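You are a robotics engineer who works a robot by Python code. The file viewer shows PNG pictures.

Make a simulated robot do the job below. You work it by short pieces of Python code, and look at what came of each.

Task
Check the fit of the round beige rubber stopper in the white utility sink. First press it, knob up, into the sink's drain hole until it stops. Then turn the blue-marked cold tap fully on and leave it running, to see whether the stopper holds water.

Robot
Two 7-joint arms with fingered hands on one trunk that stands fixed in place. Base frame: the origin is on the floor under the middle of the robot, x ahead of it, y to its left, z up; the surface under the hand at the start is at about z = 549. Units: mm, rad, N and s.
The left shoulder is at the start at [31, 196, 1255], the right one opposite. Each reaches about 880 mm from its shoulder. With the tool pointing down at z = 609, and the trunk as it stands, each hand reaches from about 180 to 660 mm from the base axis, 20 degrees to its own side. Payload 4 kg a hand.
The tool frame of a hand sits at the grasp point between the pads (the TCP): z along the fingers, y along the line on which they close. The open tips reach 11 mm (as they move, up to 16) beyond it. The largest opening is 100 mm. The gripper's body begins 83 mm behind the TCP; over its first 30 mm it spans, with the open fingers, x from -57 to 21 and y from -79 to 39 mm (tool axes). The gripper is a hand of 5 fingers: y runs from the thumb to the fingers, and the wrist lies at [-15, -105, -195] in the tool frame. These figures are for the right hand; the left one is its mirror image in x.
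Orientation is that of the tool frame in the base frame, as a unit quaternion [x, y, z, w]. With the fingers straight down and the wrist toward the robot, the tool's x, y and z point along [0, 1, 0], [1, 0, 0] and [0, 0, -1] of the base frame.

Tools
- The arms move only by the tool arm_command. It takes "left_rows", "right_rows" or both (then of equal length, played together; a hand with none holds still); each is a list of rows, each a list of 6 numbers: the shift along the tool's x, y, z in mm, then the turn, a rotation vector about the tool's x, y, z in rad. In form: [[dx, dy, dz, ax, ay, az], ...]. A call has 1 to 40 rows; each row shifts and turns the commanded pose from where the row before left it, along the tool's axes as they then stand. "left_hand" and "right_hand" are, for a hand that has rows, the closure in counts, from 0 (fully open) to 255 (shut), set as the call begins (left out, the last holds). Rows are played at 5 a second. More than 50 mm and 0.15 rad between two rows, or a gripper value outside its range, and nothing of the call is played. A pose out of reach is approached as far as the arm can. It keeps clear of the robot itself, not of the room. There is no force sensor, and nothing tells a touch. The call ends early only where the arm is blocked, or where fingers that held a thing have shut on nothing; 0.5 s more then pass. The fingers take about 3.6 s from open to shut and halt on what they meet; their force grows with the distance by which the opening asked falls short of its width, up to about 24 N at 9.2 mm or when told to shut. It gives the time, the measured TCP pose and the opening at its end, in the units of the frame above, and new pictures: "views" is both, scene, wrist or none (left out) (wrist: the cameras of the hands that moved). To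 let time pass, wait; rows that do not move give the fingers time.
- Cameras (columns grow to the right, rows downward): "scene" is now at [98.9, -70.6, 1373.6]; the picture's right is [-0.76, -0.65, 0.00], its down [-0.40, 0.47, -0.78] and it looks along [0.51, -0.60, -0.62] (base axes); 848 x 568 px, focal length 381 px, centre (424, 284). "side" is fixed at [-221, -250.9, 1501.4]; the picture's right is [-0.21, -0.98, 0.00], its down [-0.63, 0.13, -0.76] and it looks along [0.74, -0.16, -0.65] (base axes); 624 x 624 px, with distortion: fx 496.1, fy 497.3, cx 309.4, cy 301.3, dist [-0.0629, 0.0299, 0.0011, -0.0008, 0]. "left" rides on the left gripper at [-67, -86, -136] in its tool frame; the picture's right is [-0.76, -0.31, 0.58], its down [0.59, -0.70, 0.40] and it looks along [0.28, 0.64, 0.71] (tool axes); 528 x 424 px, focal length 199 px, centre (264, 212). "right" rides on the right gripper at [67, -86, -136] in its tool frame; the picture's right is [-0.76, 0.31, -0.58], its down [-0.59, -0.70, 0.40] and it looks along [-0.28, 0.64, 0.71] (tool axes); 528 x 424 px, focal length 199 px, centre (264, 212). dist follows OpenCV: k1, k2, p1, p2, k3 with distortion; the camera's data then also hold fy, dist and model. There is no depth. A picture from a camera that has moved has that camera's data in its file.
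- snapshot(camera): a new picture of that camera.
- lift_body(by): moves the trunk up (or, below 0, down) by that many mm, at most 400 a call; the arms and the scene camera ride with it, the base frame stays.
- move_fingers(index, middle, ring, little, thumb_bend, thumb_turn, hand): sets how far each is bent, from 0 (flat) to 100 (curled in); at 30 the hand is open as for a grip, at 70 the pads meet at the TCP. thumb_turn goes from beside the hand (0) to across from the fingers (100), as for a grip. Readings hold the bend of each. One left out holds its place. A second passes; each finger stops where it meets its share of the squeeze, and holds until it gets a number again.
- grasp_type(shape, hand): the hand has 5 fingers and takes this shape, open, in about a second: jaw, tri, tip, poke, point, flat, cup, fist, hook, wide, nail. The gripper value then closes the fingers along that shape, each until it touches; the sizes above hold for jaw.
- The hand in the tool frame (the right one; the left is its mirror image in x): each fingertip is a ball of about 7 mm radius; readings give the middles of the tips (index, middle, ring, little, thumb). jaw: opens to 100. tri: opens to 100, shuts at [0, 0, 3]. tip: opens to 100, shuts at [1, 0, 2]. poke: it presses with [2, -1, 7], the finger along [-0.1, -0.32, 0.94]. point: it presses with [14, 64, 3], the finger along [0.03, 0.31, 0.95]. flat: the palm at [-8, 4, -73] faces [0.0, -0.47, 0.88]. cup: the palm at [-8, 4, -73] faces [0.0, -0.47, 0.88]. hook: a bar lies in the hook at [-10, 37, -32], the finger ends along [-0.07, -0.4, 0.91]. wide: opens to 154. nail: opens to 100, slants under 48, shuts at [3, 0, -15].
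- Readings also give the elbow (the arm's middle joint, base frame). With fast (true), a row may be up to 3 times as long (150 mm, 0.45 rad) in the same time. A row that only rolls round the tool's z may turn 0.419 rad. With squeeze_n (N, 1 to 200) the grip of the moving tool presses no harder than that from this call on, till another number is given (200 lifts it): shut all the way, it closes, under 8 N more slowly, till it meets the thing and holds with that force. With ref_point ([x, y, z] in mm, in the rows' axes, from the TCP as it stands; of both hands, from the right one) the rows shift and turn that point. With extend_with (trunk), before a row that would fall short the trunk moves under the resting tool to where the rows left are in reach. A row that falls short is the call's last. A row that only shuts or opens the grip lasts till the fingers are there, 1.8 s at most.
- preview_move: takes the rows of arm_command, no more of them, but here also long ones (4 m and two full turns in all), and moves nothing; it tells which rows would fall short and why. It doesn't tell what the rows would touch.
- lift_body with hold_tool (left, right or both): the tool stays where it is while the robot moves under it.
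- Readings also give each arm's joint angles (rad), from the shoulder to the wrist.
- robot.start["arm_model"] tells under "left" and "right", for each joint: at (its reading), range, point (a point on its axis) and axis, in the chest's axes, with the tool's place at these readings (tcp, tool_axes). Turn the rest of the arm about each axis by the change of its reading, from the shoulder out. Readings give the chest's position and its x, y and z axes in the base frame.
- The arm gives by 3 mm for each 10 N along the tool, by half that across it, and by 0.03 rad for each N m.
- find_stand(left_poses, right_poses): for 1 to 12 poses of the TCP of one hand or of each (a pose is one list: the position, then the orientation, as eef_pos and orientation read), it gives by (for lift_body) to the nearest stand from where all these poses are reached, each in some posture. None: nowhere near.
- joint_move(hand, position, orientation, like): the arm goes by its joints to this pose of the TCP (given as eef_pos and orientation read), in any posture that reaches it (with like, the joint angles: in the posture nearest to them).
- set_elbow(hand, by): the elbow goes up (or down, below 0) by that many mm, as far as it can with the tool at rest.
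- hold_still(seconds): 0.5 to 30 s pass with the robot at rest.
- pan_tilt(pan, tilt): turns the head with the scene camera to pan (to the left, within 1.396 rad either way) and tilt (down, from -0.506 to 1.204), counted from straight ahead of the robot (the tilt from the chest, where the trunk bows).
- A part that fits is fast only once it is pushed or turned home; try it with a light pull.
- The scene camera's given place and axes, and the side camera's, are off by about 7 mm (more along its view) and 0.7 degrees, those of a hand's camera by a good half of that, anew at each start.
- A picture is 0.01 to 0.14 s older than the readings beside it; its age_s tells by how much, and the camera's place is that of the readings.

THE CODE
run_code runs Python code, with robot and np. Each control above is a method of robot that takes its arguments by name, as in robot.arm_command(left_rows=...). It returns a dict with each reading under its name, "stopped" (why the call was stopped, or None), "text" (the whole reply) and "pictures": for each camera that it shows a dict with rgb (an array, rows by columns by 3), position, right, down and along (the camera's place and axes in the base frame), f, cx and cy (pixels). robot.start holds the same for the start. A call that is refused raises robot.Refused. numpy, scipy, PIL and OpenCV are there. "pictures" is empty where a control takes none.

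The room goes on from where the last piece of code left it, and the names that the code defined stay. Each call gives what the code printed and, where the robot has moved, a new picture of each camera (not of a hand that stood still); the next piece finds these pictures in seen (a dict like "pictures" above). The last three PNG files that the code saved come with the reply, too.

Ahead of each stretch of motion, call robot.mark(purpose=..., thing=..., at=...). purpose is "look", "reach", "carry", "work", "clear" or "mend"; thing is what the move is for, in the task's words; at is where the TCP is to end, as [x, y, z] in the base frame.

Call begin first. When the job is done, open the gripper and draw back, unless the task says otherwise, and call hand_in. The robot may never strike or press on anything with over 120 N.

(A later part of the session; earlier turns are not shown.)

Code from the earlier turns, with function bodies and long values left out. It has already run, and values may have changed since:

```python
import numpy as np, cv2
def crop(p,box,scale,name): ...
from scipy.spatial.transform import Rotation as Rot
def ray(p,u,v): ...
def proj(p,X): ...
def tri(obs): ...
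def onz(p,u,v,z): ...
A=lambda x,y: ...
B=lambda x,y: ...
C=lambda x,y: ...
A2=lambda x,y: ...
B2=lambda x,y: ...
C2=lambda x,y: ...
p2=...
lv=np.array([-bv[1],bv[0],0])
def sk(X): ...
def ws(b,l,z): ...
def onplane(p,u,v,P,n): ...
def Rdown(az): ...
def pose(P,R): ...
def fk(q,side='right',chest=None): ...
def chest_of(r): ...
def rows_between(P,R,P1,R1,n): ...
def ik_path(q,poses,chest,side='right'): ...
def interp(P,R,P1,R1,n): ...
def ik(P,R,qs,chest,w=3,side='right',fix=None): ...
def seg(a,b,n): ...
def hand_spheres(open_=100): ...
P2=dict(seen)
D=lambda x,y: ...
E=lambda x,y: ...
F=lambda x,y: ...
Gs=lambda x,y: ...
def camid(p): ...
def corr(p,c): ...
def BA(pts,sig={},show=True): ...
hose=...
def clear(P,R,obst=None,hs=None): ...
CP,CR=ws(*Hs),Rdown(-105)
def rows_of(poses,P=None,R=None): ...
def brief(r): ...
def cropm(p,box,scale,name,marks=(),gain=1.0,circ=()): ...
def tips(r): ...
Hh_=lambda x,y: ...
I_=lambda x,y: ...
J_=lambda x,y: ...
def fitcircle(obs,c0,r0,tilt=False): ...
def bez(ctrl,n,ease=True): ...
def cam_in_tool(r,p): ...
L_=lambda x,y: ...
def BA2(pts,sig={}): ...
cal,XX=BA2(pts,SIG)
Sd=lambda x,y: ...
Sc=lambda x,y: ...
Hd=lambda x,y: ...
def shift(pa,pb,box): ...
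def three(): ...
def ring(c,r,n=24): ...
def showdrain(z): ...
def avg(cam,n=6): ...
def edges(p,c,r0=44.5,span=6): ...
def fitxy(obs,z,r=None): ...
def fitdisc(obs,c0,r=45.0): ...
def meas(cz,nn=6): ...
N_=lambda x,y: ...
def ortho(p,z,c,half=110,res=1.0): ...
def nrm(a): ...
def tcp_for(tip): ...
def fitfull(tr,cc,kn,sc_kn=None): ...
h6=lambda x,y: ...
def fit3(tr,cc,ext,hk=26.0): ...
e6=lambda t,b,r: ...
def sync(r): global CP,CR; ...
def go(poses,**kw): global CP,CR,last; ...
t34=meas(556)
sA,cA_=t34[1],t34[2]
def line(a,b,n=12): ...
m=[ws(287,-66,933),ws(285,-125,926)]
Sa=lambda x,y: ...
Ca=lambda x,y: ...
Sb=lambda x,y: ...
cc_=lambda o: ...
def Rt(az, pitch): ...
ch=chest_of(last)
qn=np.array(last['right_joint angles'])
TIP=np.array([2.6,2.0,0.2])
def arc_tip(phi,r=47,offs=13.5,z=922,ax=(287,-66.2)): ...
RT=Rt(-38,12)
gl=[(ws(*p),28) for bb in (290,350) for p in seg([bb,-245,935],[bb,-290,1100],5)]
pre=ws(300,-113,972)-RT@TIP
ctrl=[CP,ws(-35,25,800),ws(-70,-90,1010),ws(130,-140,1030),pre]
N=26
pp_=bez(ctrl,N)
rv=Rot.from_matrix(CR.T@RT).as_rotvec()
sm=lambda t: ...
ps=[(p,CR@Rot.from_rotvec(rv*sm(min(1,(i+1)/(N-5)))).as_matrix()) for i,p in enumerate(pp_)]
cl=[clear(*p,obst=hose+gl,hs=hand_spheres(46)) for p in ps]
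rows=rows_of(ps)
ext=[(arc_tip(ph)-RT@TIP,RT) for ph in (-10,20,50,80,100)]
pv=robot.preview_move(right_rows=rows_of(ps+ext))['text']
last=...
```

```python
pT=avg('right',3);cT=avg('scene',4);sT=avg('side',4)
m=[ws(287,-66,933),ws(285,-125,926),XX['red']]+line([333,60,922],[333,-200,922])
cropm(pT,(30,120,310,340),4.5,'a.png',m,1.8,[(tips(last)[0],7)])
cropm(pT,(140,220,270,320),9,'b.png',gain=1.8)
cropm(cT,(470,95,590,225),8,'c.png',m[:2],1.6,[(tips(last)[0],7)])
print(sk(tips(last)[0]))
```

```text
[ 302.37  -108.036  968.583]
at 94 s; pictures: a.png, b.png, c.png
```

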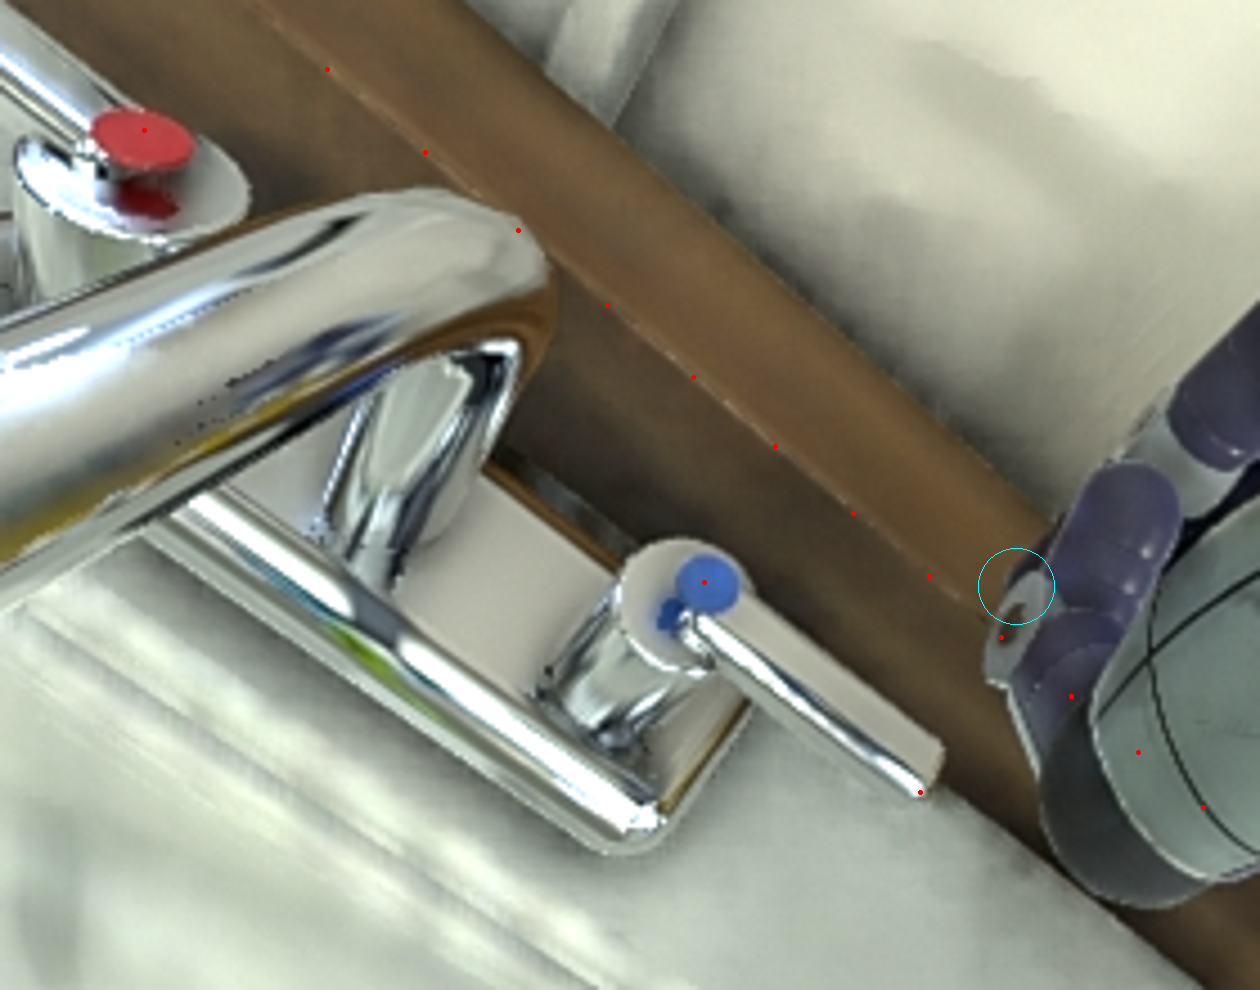

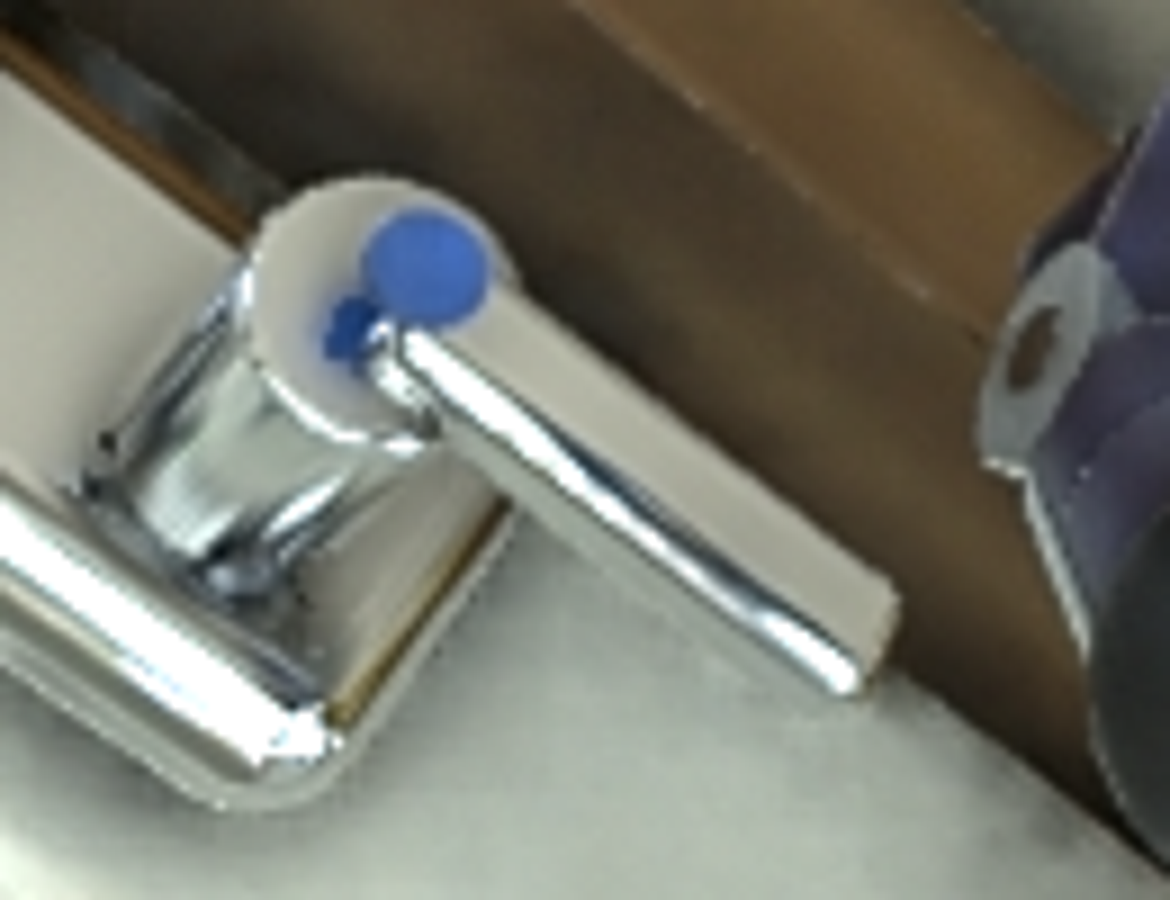

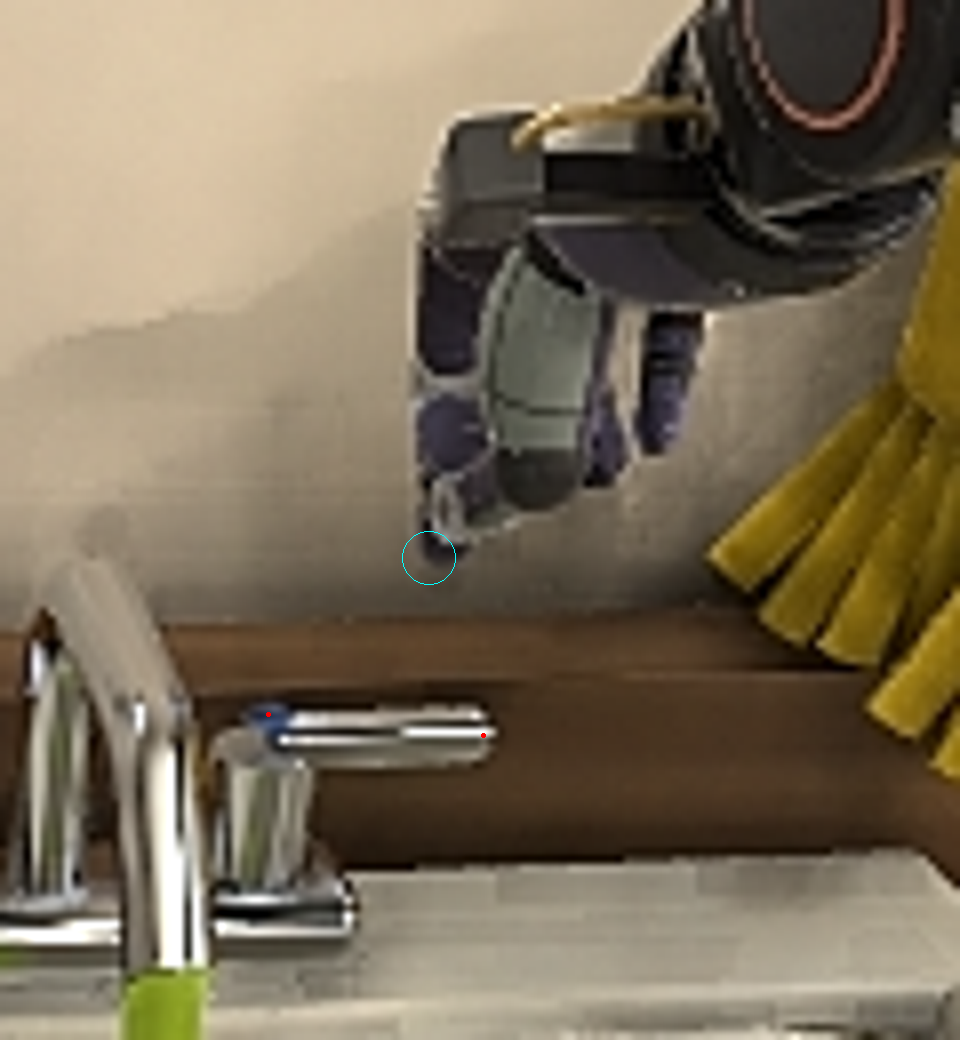

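```python
print(cam_in_tool(last,pT), sk(onz(cal(pT),140+426/9,220+266/9,933)), sk(onz(cal(pT),140+880/9,220+635/9,931)))
AX=(287.4,-66.7)
tc=lambda tip:tip-RT@TIP
a=tc(arc_tip(-11,r=47,offs=14,z=922,ax=AX))
ps=[(p,RT) for p in bez([CP,a+[0,0,30],a],5)]
print([sk(p[0]+RT@TIP).round().tolist() for p in ps],[clear(*p,obst=hose+gl,hs=hand_spheres(10)) for p in ps])
go(ps)
robot.mark(purpose='work',thing='blue-marked cold tap',at=[float(x) for x in tc(arc_tip(90,r=47,offs=14,ax=AX))])
go([(tc(arc_tip(ph,r=47,offs=14,z=922,ax=AX)),RT) for ph in (-5,0,4,8)])
def showtap():
    p=avg('right',2);c=avg('scene',3)
    m=[ws(AX[0]-62*np.sin(np.radians(a)),AX[1]-62*np.cos(np.radians(a)),931) for a in range(0,136,15)]+[ws(*AX,933)]
    cropm(p,(130,130,350,350),4.5,'a.png',m,1.8,[(tips(last)[0],7)])
    cropm(c,(470,140,570,230),9,'b.png',m,1.6,[(tips(last)[0],7)])
    print('tip',sk(tips(last)[0]),'cmd tip',sk(CP+CR@TIP));return p,c
_=showtap()
```

```text
(array([  65.903,  -85.45 , -137.052]), array([-0.286,  0.643,  0.711])) [287.299 -66.577 933.   ] [ 287.885 -123.54   931.   ]
[[303.0, -112.0, 966.0], [306.0, -111.0, 956.0], [309.0, -111.0, 943.0], [310.0, -110.0, 931.0], [310.0, -110.0, 922.0]] [(57, 83), (54, 73), (52, 60), (46, 48), (39, 39)]
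stopped None t 96.2 pos [468.2, -808.8, 921.7] quat [0.894, 0.435, 0.045, 0.093] w 0.0 
 tips [[2.6, 2.1, -0.1], [-8.7, -10.8, -30.6], [-24.1, -16.4, -41.4], [-34.0, -16.1, -47.6], [7.9, -3.1, -38.6]] bend [72.0, 90.0, 94.0, 95.0, 100.0, 100.0] 
 q [1.358, 1.491, -1.468, 0.918, 1.55, -0.555, 0.159] elbow [-144. -182. 1140.] chest [25.3, 0.6, 1157.2]
 cmd [ 468.6 -810.2  921.8]
stopped None t 97.4 pos [454.7, -803.4, 920.8] quat [0.894, 0.435, 0.045, 0.093] w 0.0 
 tips [[1.5, 3.3, 0.6], [-8.7, -10.8, -30.6], [-24.1, -16.4, -41.4], [-34.0, -16.1, -47.6], [7.9, -3.1, -38.6]] bend [72.0, 90.0, 94.0, 95.0, 100.0, 100.0] 
 q [1.344, 1.55, -1.475, 1.018, 1.499, -0.545, 0.236] elbow [-154. -198. 1146.] chest [25.5, 0.5, 1157.2]
 cmd [ 454.2 -802.8  921.8]
tip [ 296.987 -116.224  920.891] cmd tip [ 294.723 -115.191  922.   ]
at 99 s; pictures: scene, right, side, a.png, b.png
```

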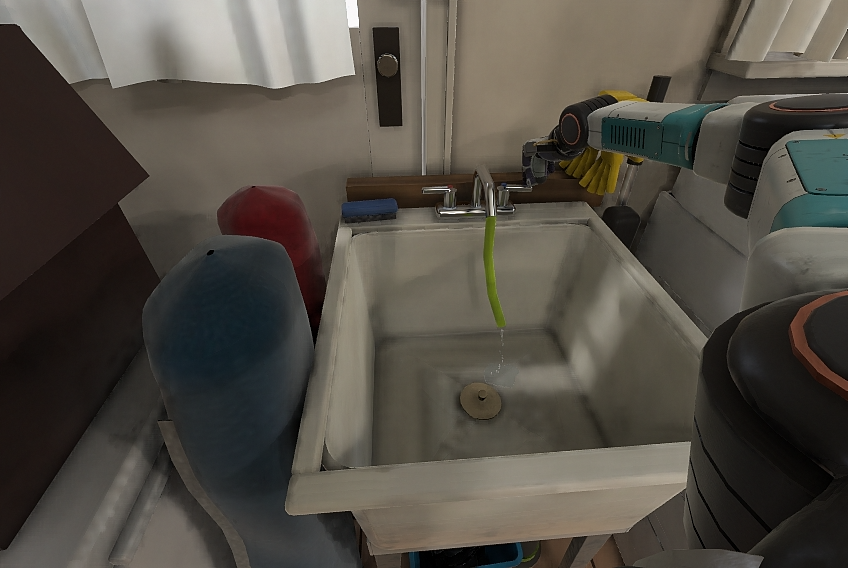

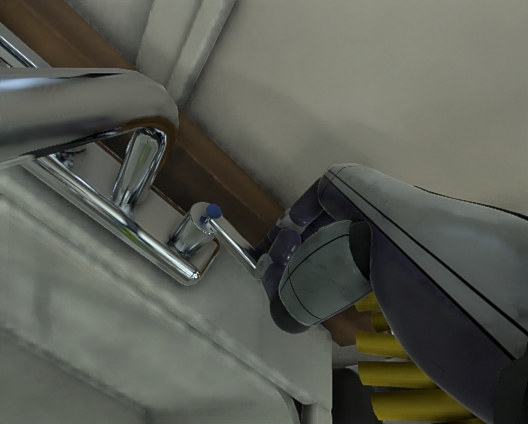

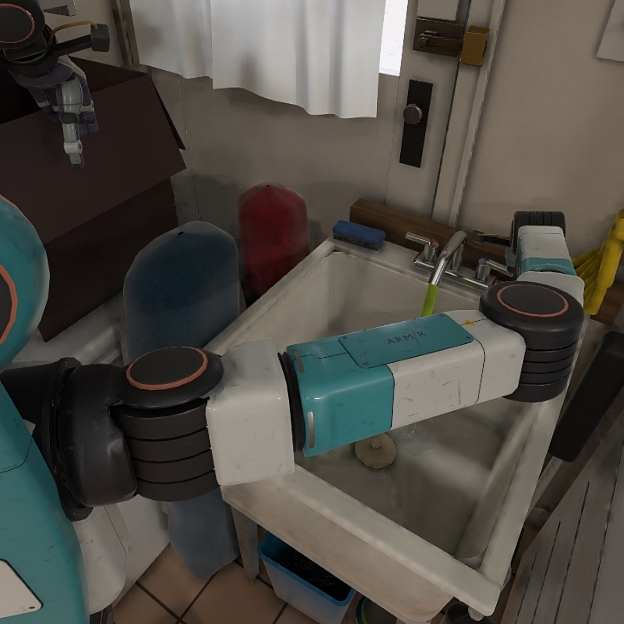

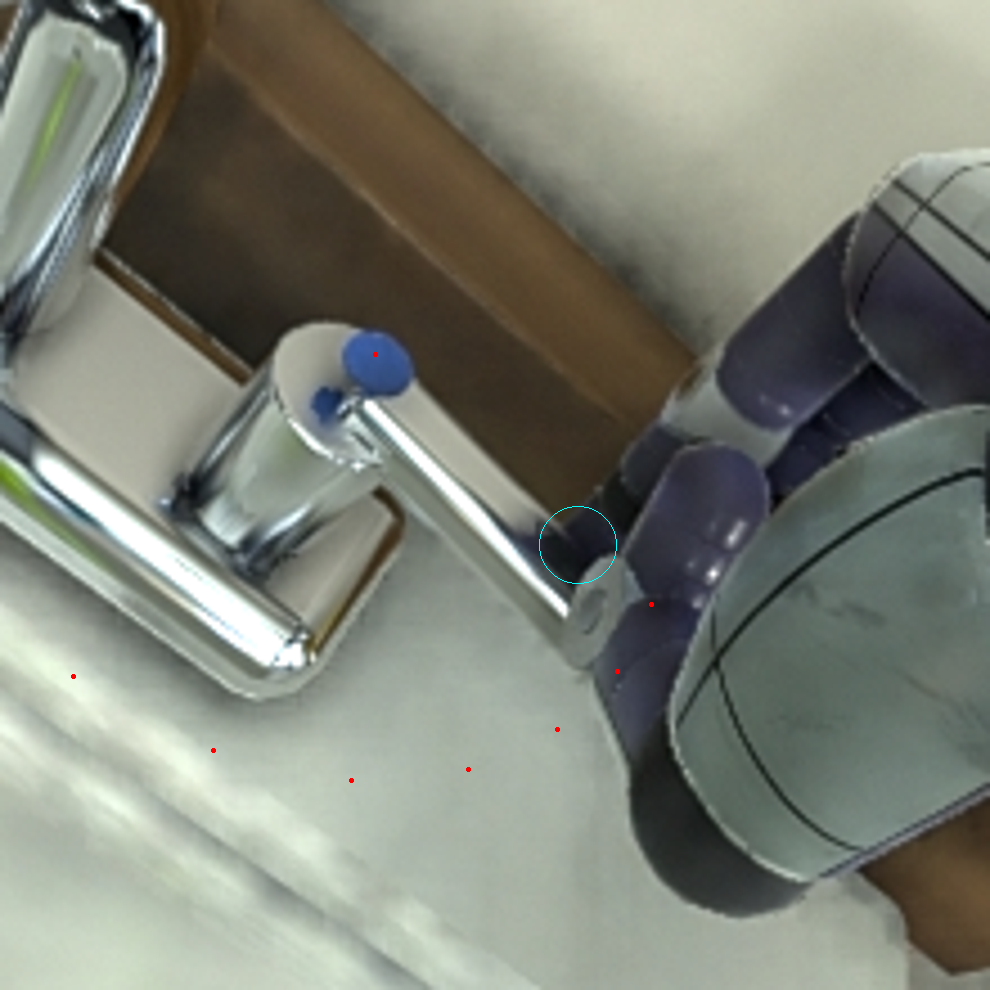

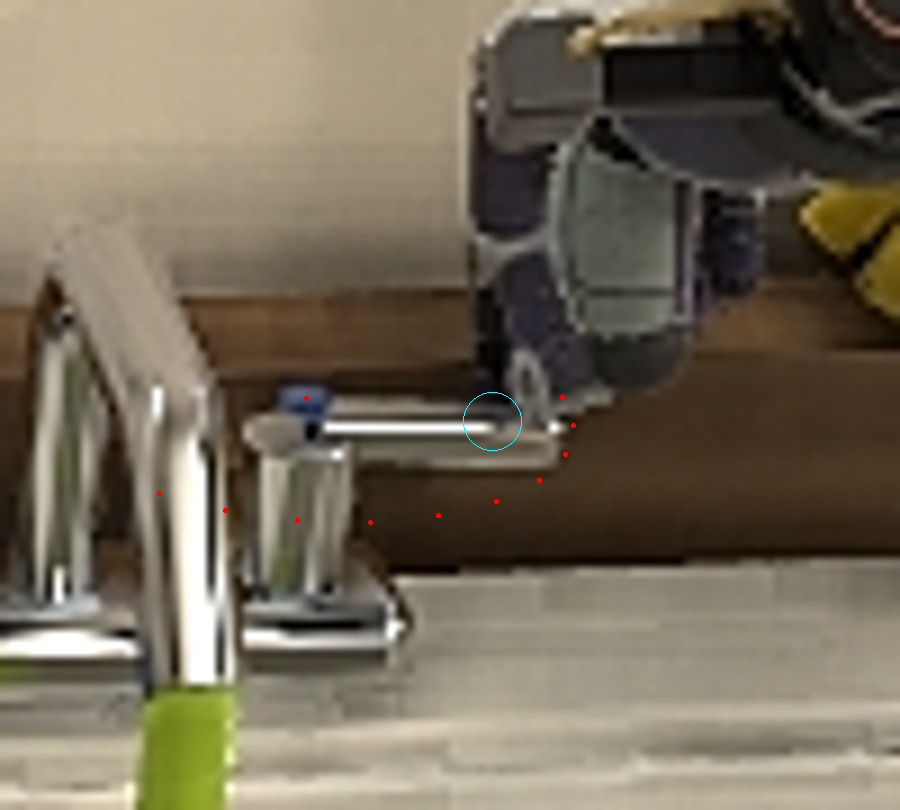

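```python
ps=[(tc(arc_tip(ph,r=45,offs=14,z=922,ax=AX)),RT) for ph in np.linspace(14,86,11)]
print([clear(*p,obst=hose+gl,hs=hand_spheres(10))[0] for p in ps])
go(ps)
_=showtap()
```

```text
[42, 42, 43, 44, 45, 45, 46, 46, 46, 46, 43]
stopped None t 105.6 pos [438.9, -745.5, 922.8] quat [0.895, 0.434, 0.044, 0.092] w 0.0 
 tips [[3.0, 0.7, 0.4], [-8.7, -10.8, -30.6], [-24.1, -16.4, -41.4], [-34.0, -16.1, -47.6], [7.9, -3.1, -38.6]] bend [73.0, 90.0, 94.0, 95.0, 100.0, 100.0] 
 q [1.307, 1.695, -1.47, 1.375, 1.175, -0.572, 0.648] elbow [-186. -233. 1164.] chest [25.1, 0.2, 1157.2]
 cmd [ 440.7 -744.2  921.8]
tip [241.866 -85.758 922.547] cmd tip [243.486 -83.805 922.   ]
at 106 s; pictures: scene, right, side, a.png, b.png
```

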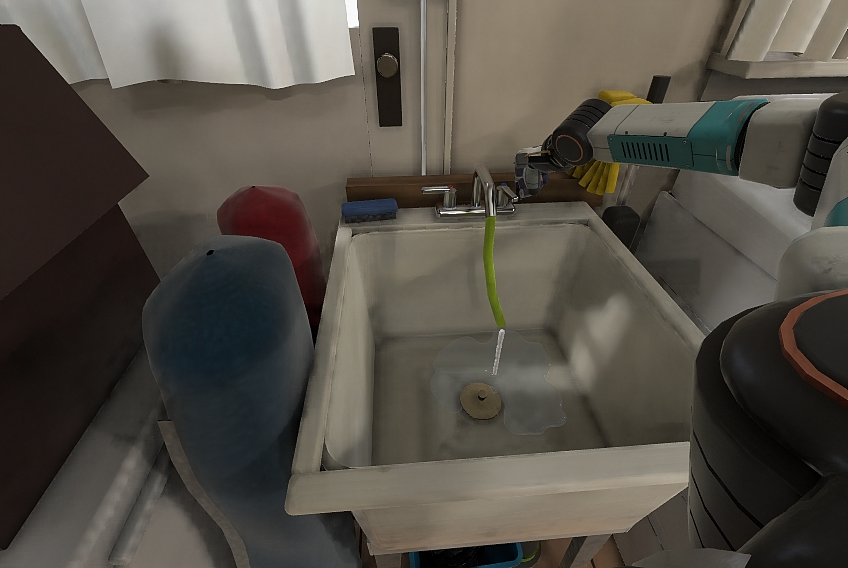

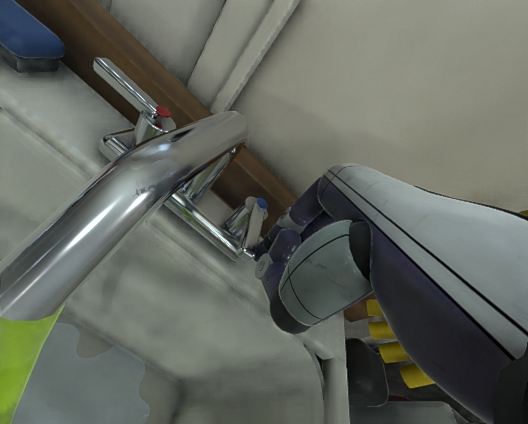

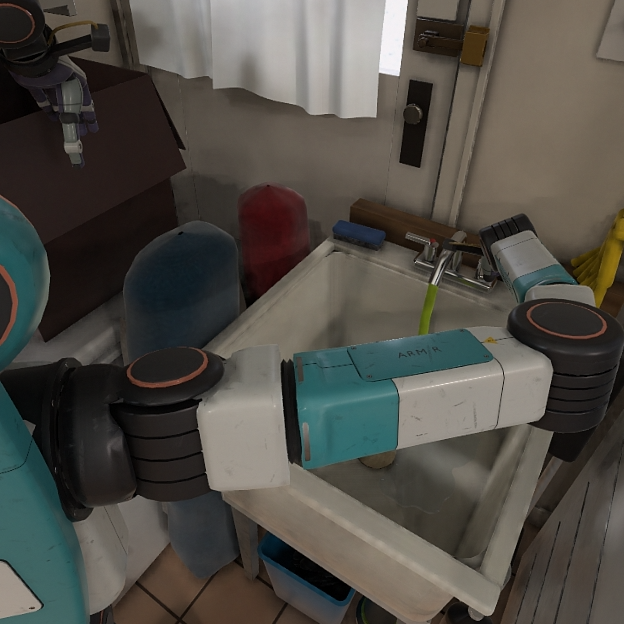

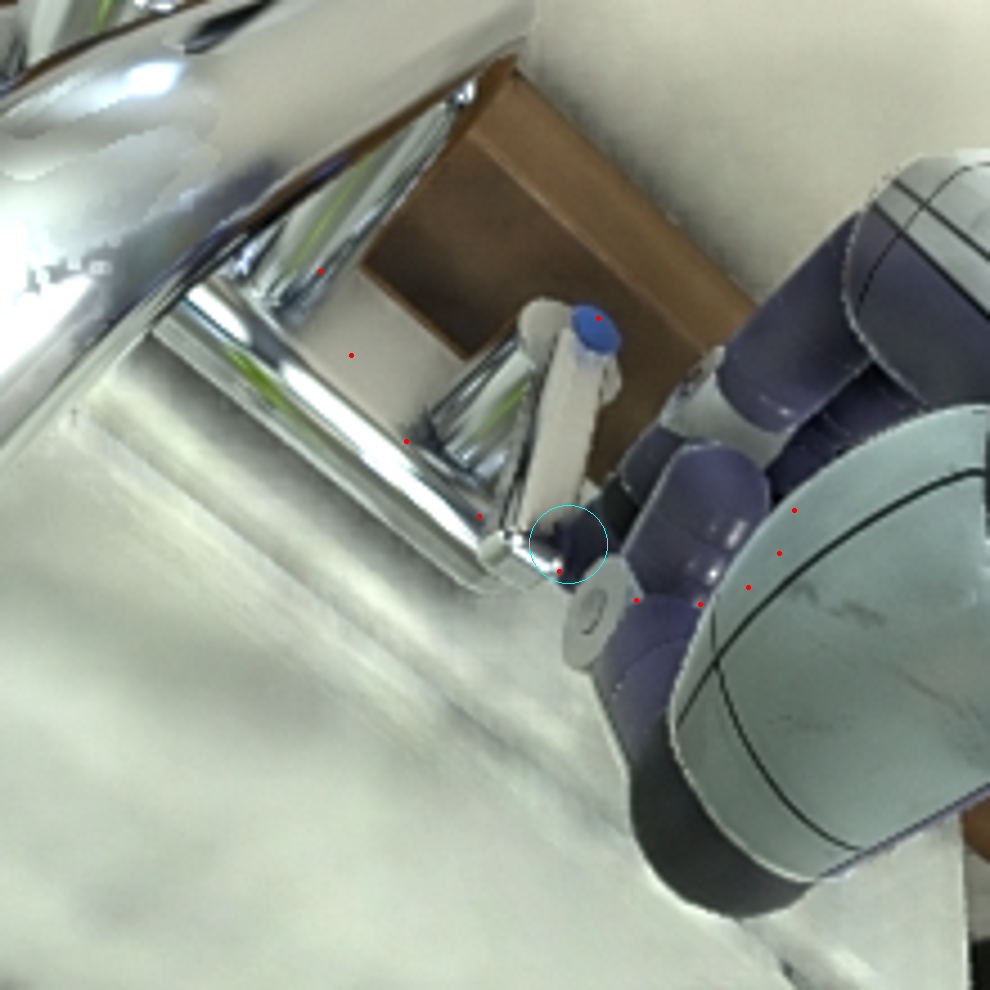

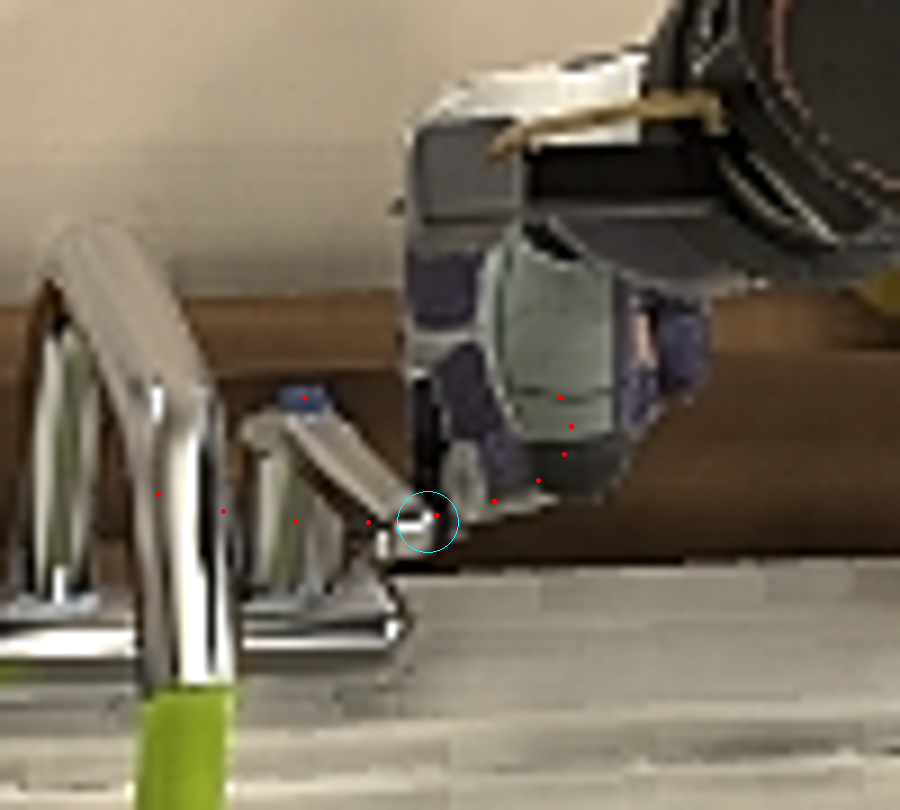

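```python
ps=[(tc(arc_tip(ph,r=45,offs=14,z=922,ax=AX)),RT) for ph in (91,95,99,102)]
go(ps)
def showtap():
    p=robot.snapshot(camera='right')['pictures']['right'];c=robot.snapshot(camera='scene')['pictures']['scene']
    m=[ws(AX[0]-62*np.sin(np.radians(a)),AX[1]-62*np.cos(np.radians(a)),931) for a in range(0,136,15)]+[ws(*AX,933)]
    cropm(p,(130,130,350,350),4.5,'a.png',m,1.8,[(tips(last)[0],7)])
    cropm(c,(470,140,570,230),9,'b.png',m,1.6,[(tips(last)[0],7)])
    print('tip',sk(tips(last)[0]),'cmd tip',sk(CP+CR@TIP));return p,c
_=showtap()
```

```text
stopped None t 106.9 pos [438.6, -742.5, 921.1] quat [0.898, 0.428, 0.041, 0.094] w 0.0 
 tips [[1.6, 4.9, 1.1], [-8.7, -10.8, -30.6], [-24.1, -16.4, -41.4], [-34.0, -16.1, -47.6], [7.9, -3.1, -38.6]] bend [72.0, 90.0, 94.0, 95.0, 100.0, 100.0] 
 q [1.304, 1.696, -1.464, 1.398, 1.127, -0.592, 0.7] elbow [-190. -233. 1162.] chest [25.5, -1.0, 1156.9]
 cmd [ 447.7 -733.1  921.8]
tip [243.944 -84.79  921.011] cmd tip [240.473 -71.038 922.   ]
at 107 s; pictures: scene, side, a.png, b.png
```

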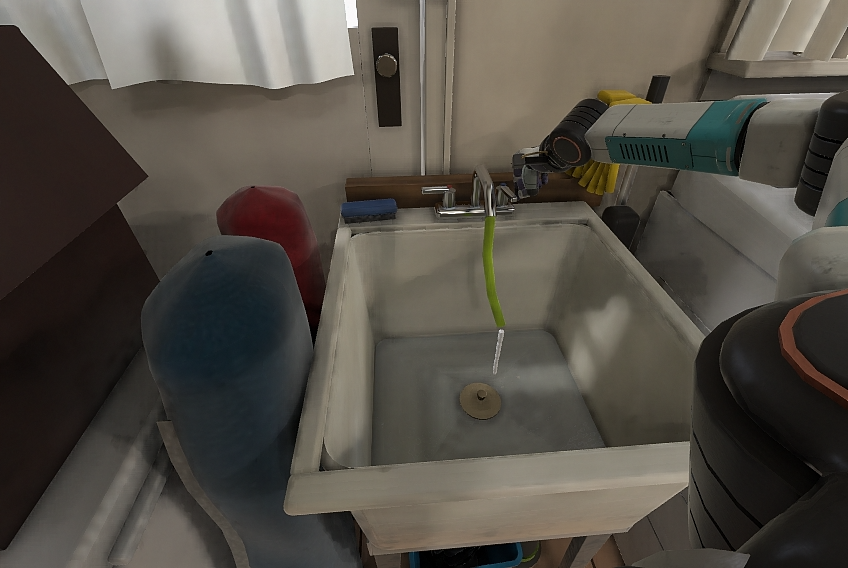

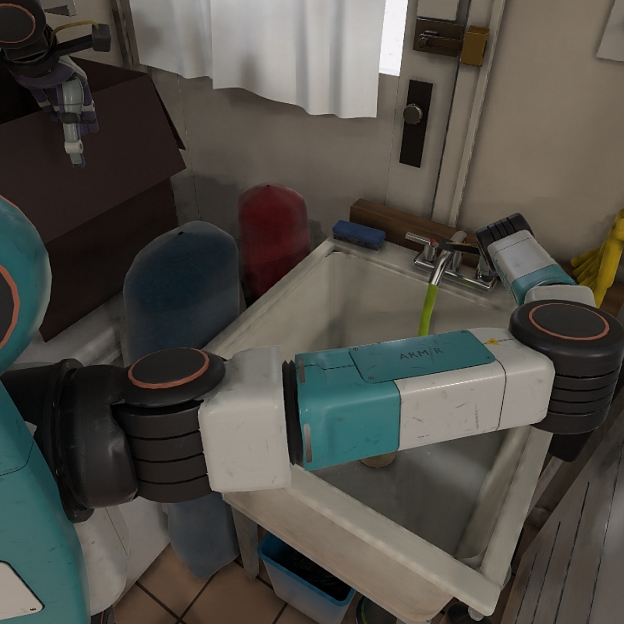

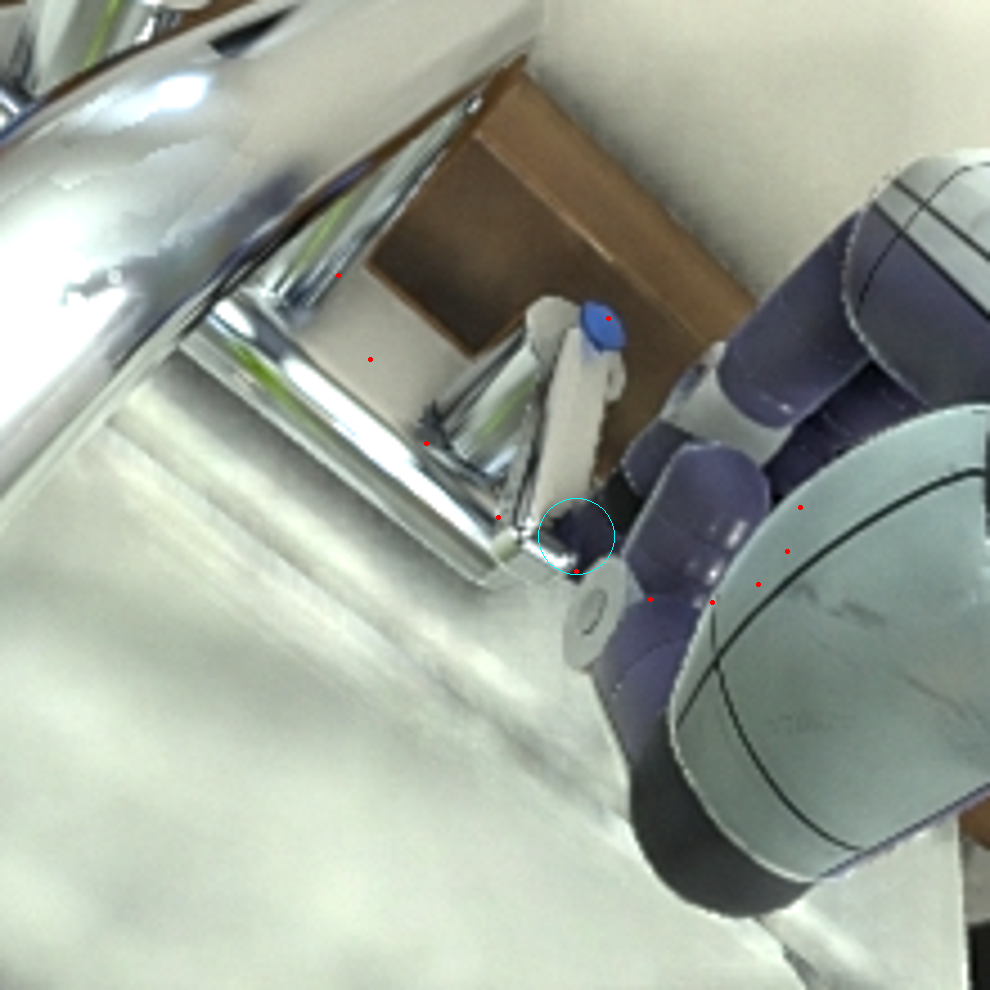

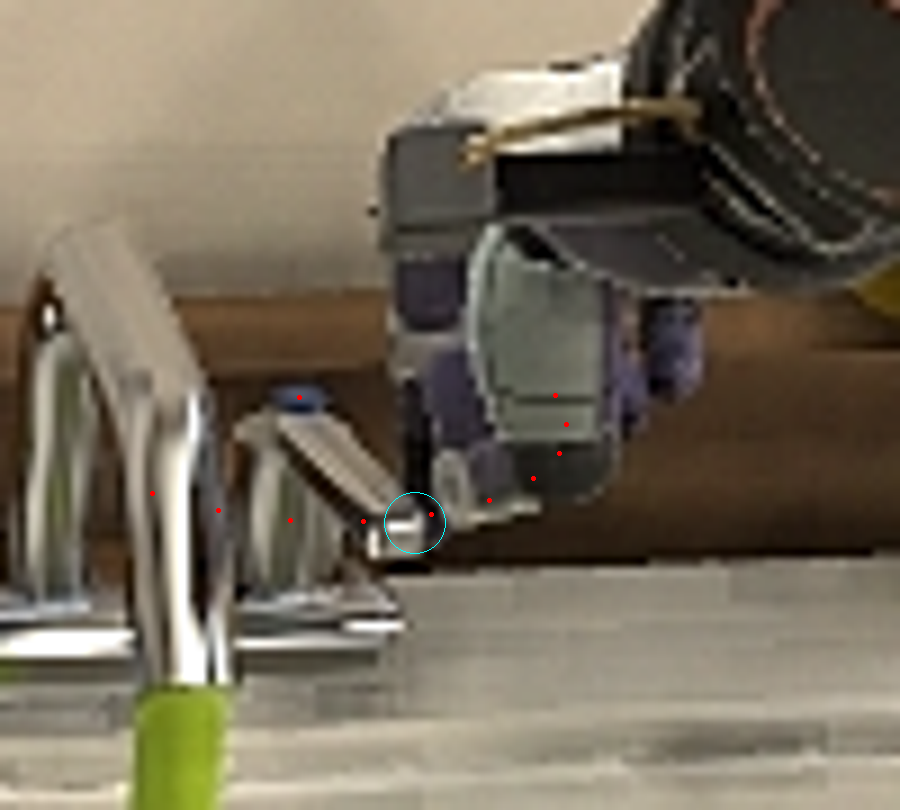

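```python
end=ws(130,-150,1030)
robot.mark(purpose='clear',thing='blue-marked cold tap',at=[float(x) for x in end])
a=tc(arc_tip(78,r=45,offs=14,z=922,ax=AX))
ps=[(tc(arc_tip(ph,r=45,offs=14,z=922,ax=AX)),RT) for ph in (92,84,78)]+[(p,RT) for p in bez([a,a-lv*15+[0,0,60],end],9)]
print([clear(*p,obst=hose+gl,hs=hand_spheres(10))[0] for p in ps],clear(end,RT,obst=hose+gl))
go(ps)
r=robot.grasp_type(shape='jaw',hand='right');last=r;brief(r)
cE=robot.snapshot(camera='scene')['pictures']['scene'];pE=robot.snapshot(camera='right')['pictures']['right']
m=[ws(AX[0]-62*np.sin(np.radians(a)),AX[1]-62*np.cos(np.radians(a)),931) for a in range(0,136,15)]+[ws(*AX,933)]
cropm(cE,(470,140,570,230),9,'a.png',m,1.6)
cropm(cE,(350,300,630,480),4.5,'b.png',ring([346.4,-520.8,556.3],44.5,12),1.7)
```

```text
[38, 44, 46, 53, 56, 61, 68, 75, 83, 96, 108, 118] (89, 170)
stopped None t 109.9 pos [316.1, -709.8, 1029.5] quat [0.894, 0.435, 0.045, 0.093] w 0.0 
 tips [[3.2, 1.6, -0.3], [-8.7, -10.8, -30.6], [-24.1, -16.4, -41.4], [-34.0, -16.1, -47.6], [7.9, -3.1, -38.6]] bend [72.0, 91.0, 94.0, 95.0, 100.0, 100.0] 
 q [1.492, 2.098, -1.377, 1.782, 1.29, -0.82, 0.501] elbow [-304. -306. 1186.] chest [24.9, 0.1, 1156.4]
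 cmd [ 317.1 -708.9 1030. ]
stopped None t 111.0 pos [316.5, -709.9, 1029.4] quat [0.894, 0.435, 0.045, 0.092] w 97.0 
 tips [[4.4, 51.9, 0.6], [-11.4, 53.6, 4.4], [-28.6, 51.1, 1.9], [-43.9, 45.0, -17.1], [0.6, -55.1, 2.3]] bend [34.0, 33.0, 34.0, 41.0, 31.0, 99.0] 
 q [1.492, 2.094, -1.375, 1.778, 1.292, -0.822, 0.499] elbow [-303. -305. 1186.] chest [24.7, 0.2, 1156.4]
at 112 s; pictures: scene, right, side, a.png, b.png
```

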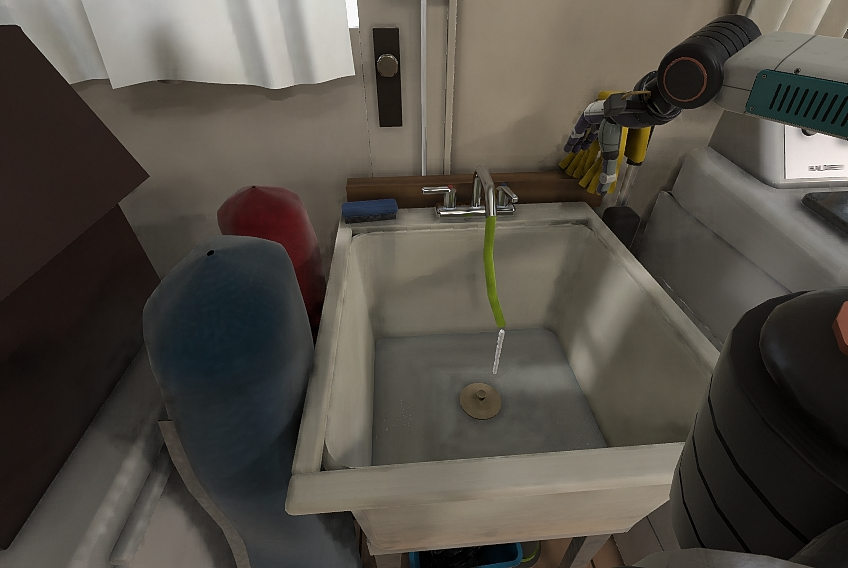

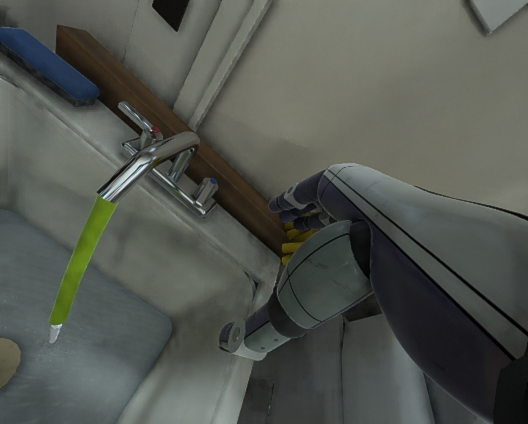

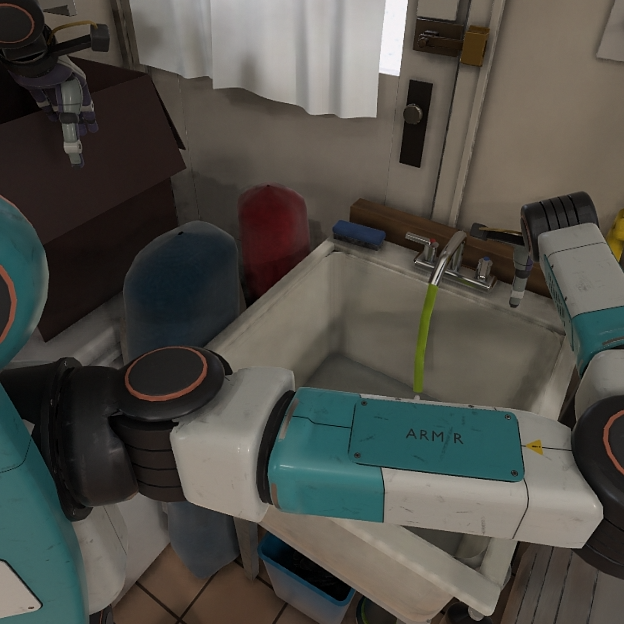

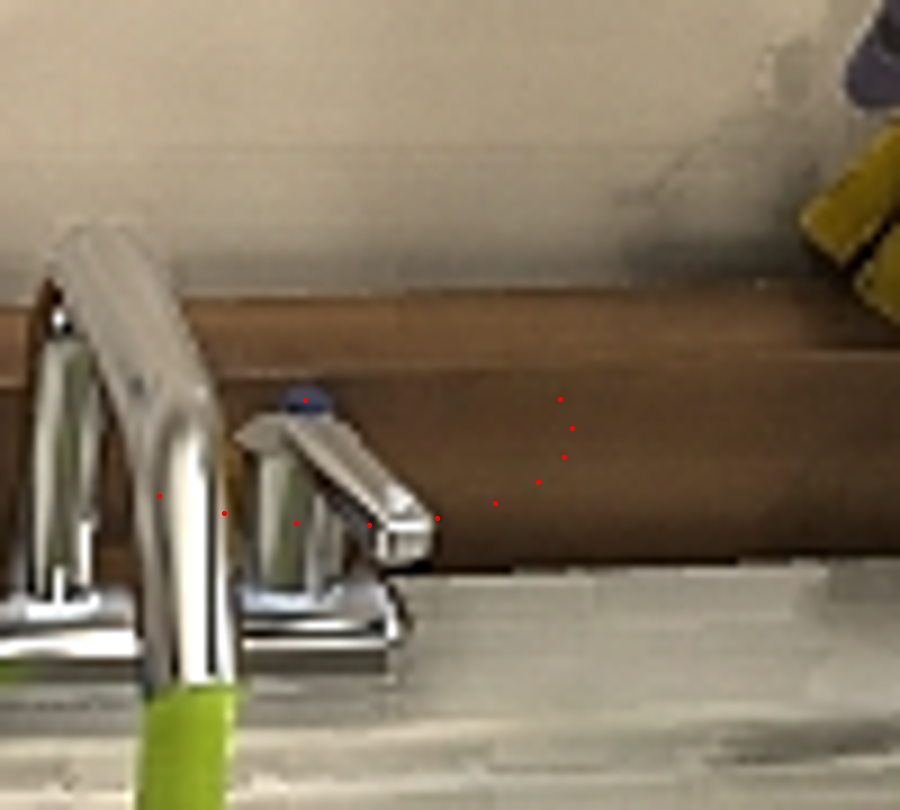

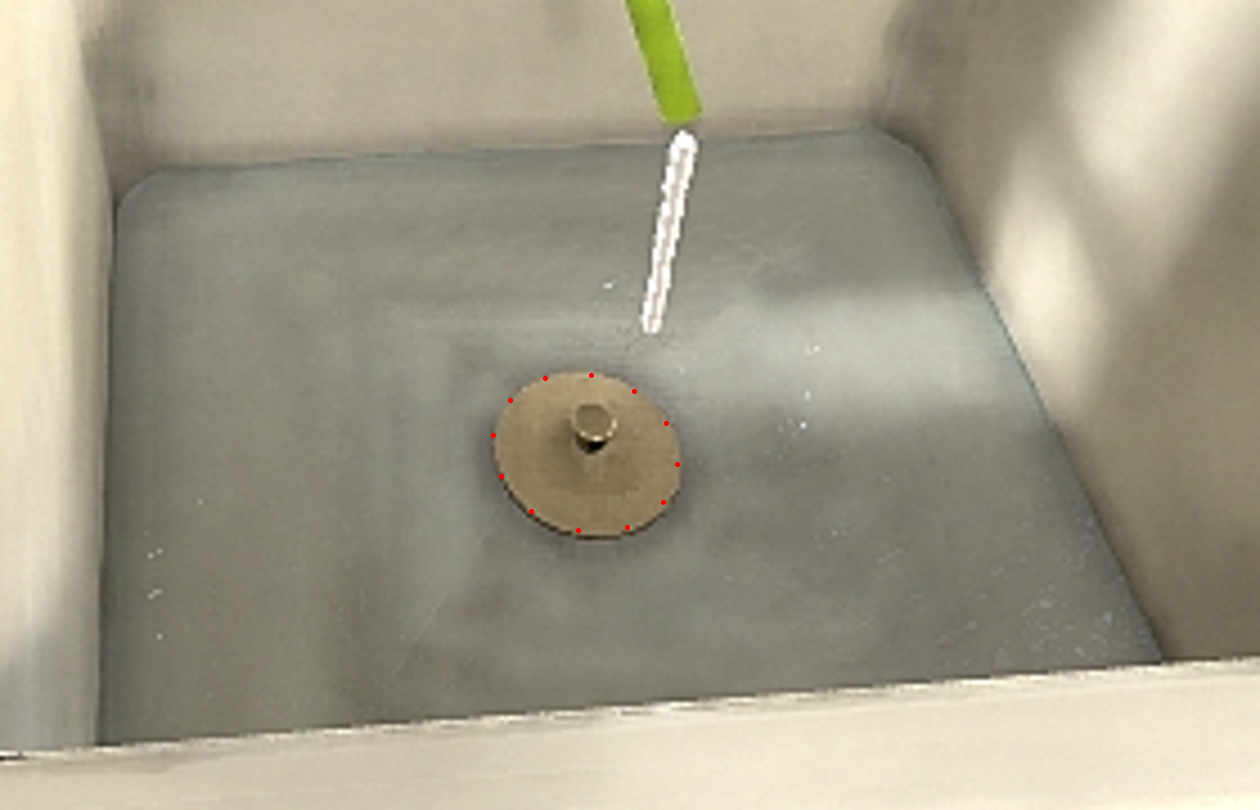

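```python
r=robot.hold_still(seconds=12)
cF=robot.snapshot(camera='scene')['pictures']['scene']
cropm(cF,(350,300,630,480),4.5,'b.png',ring([346.4,-520.8,556.3],44.5,12),1.7)
def waterline(p):
    a=p['rgb'].astype(float);d=(a[...,2]-a[...,0])[315:350,400:480].mean(1);m=(d[:6].mean()+d[-6:].mean())/2;k=np.argmax(d>m);return 315+k-0.5+(m-d[k-1])/(d[k]-d[k-1])
print(waterline(cE),waterline(cF), proj(cal(cF),ws(208,100,550))-proj(cal(cF),ws(209,100,560)))
```

```text
332.5990783410138 330.72736625514403 [0.021 2.98 ]
at 125 s; pictures: scene, side, b.png
```

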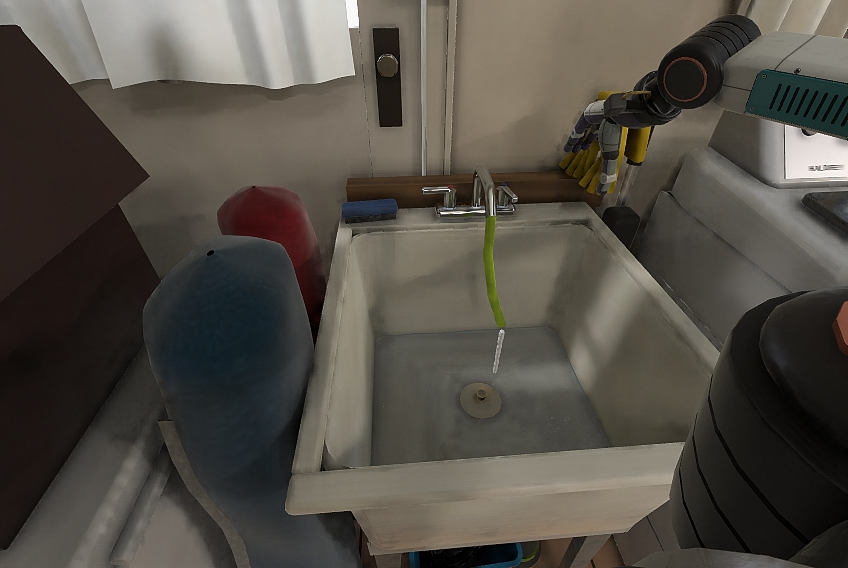

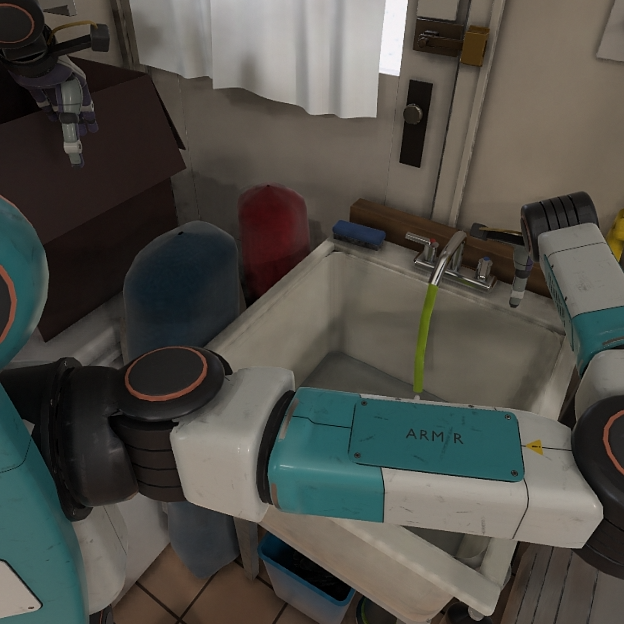

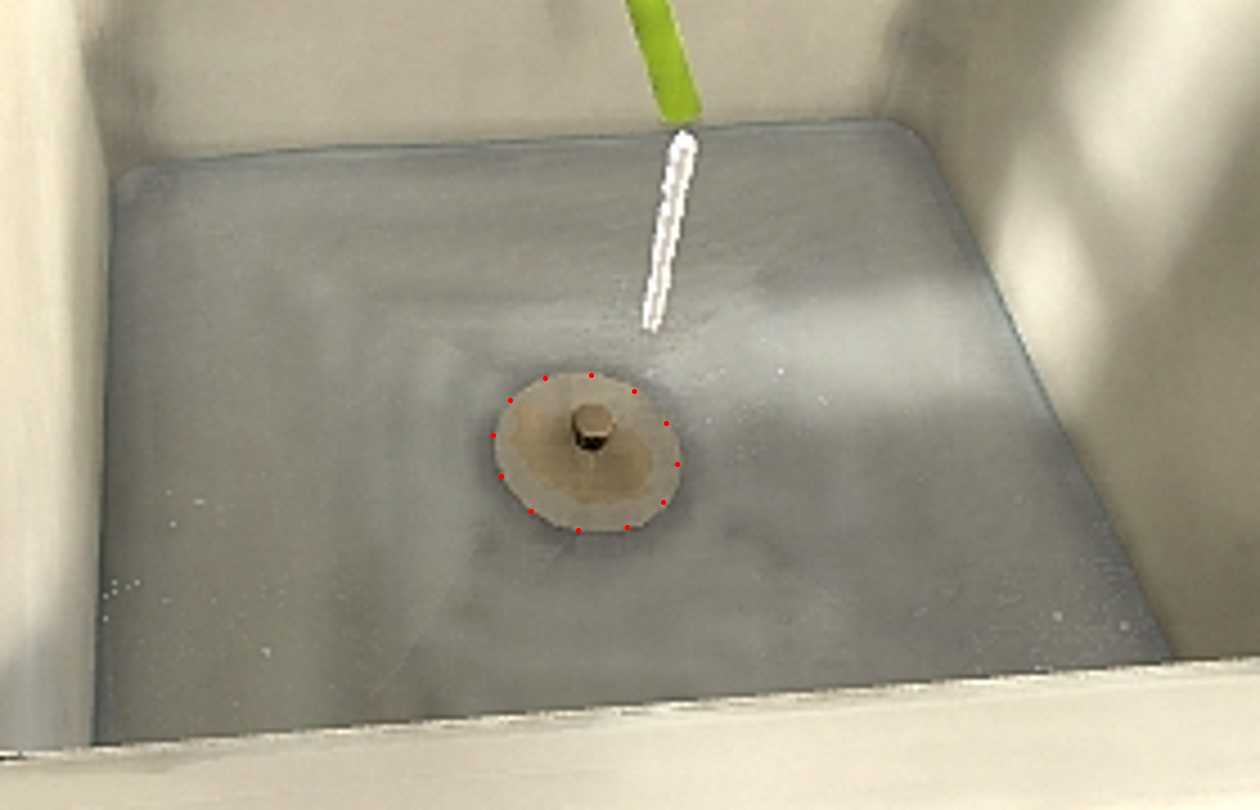

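Request:
hand_in()

```text
Handed in.
```

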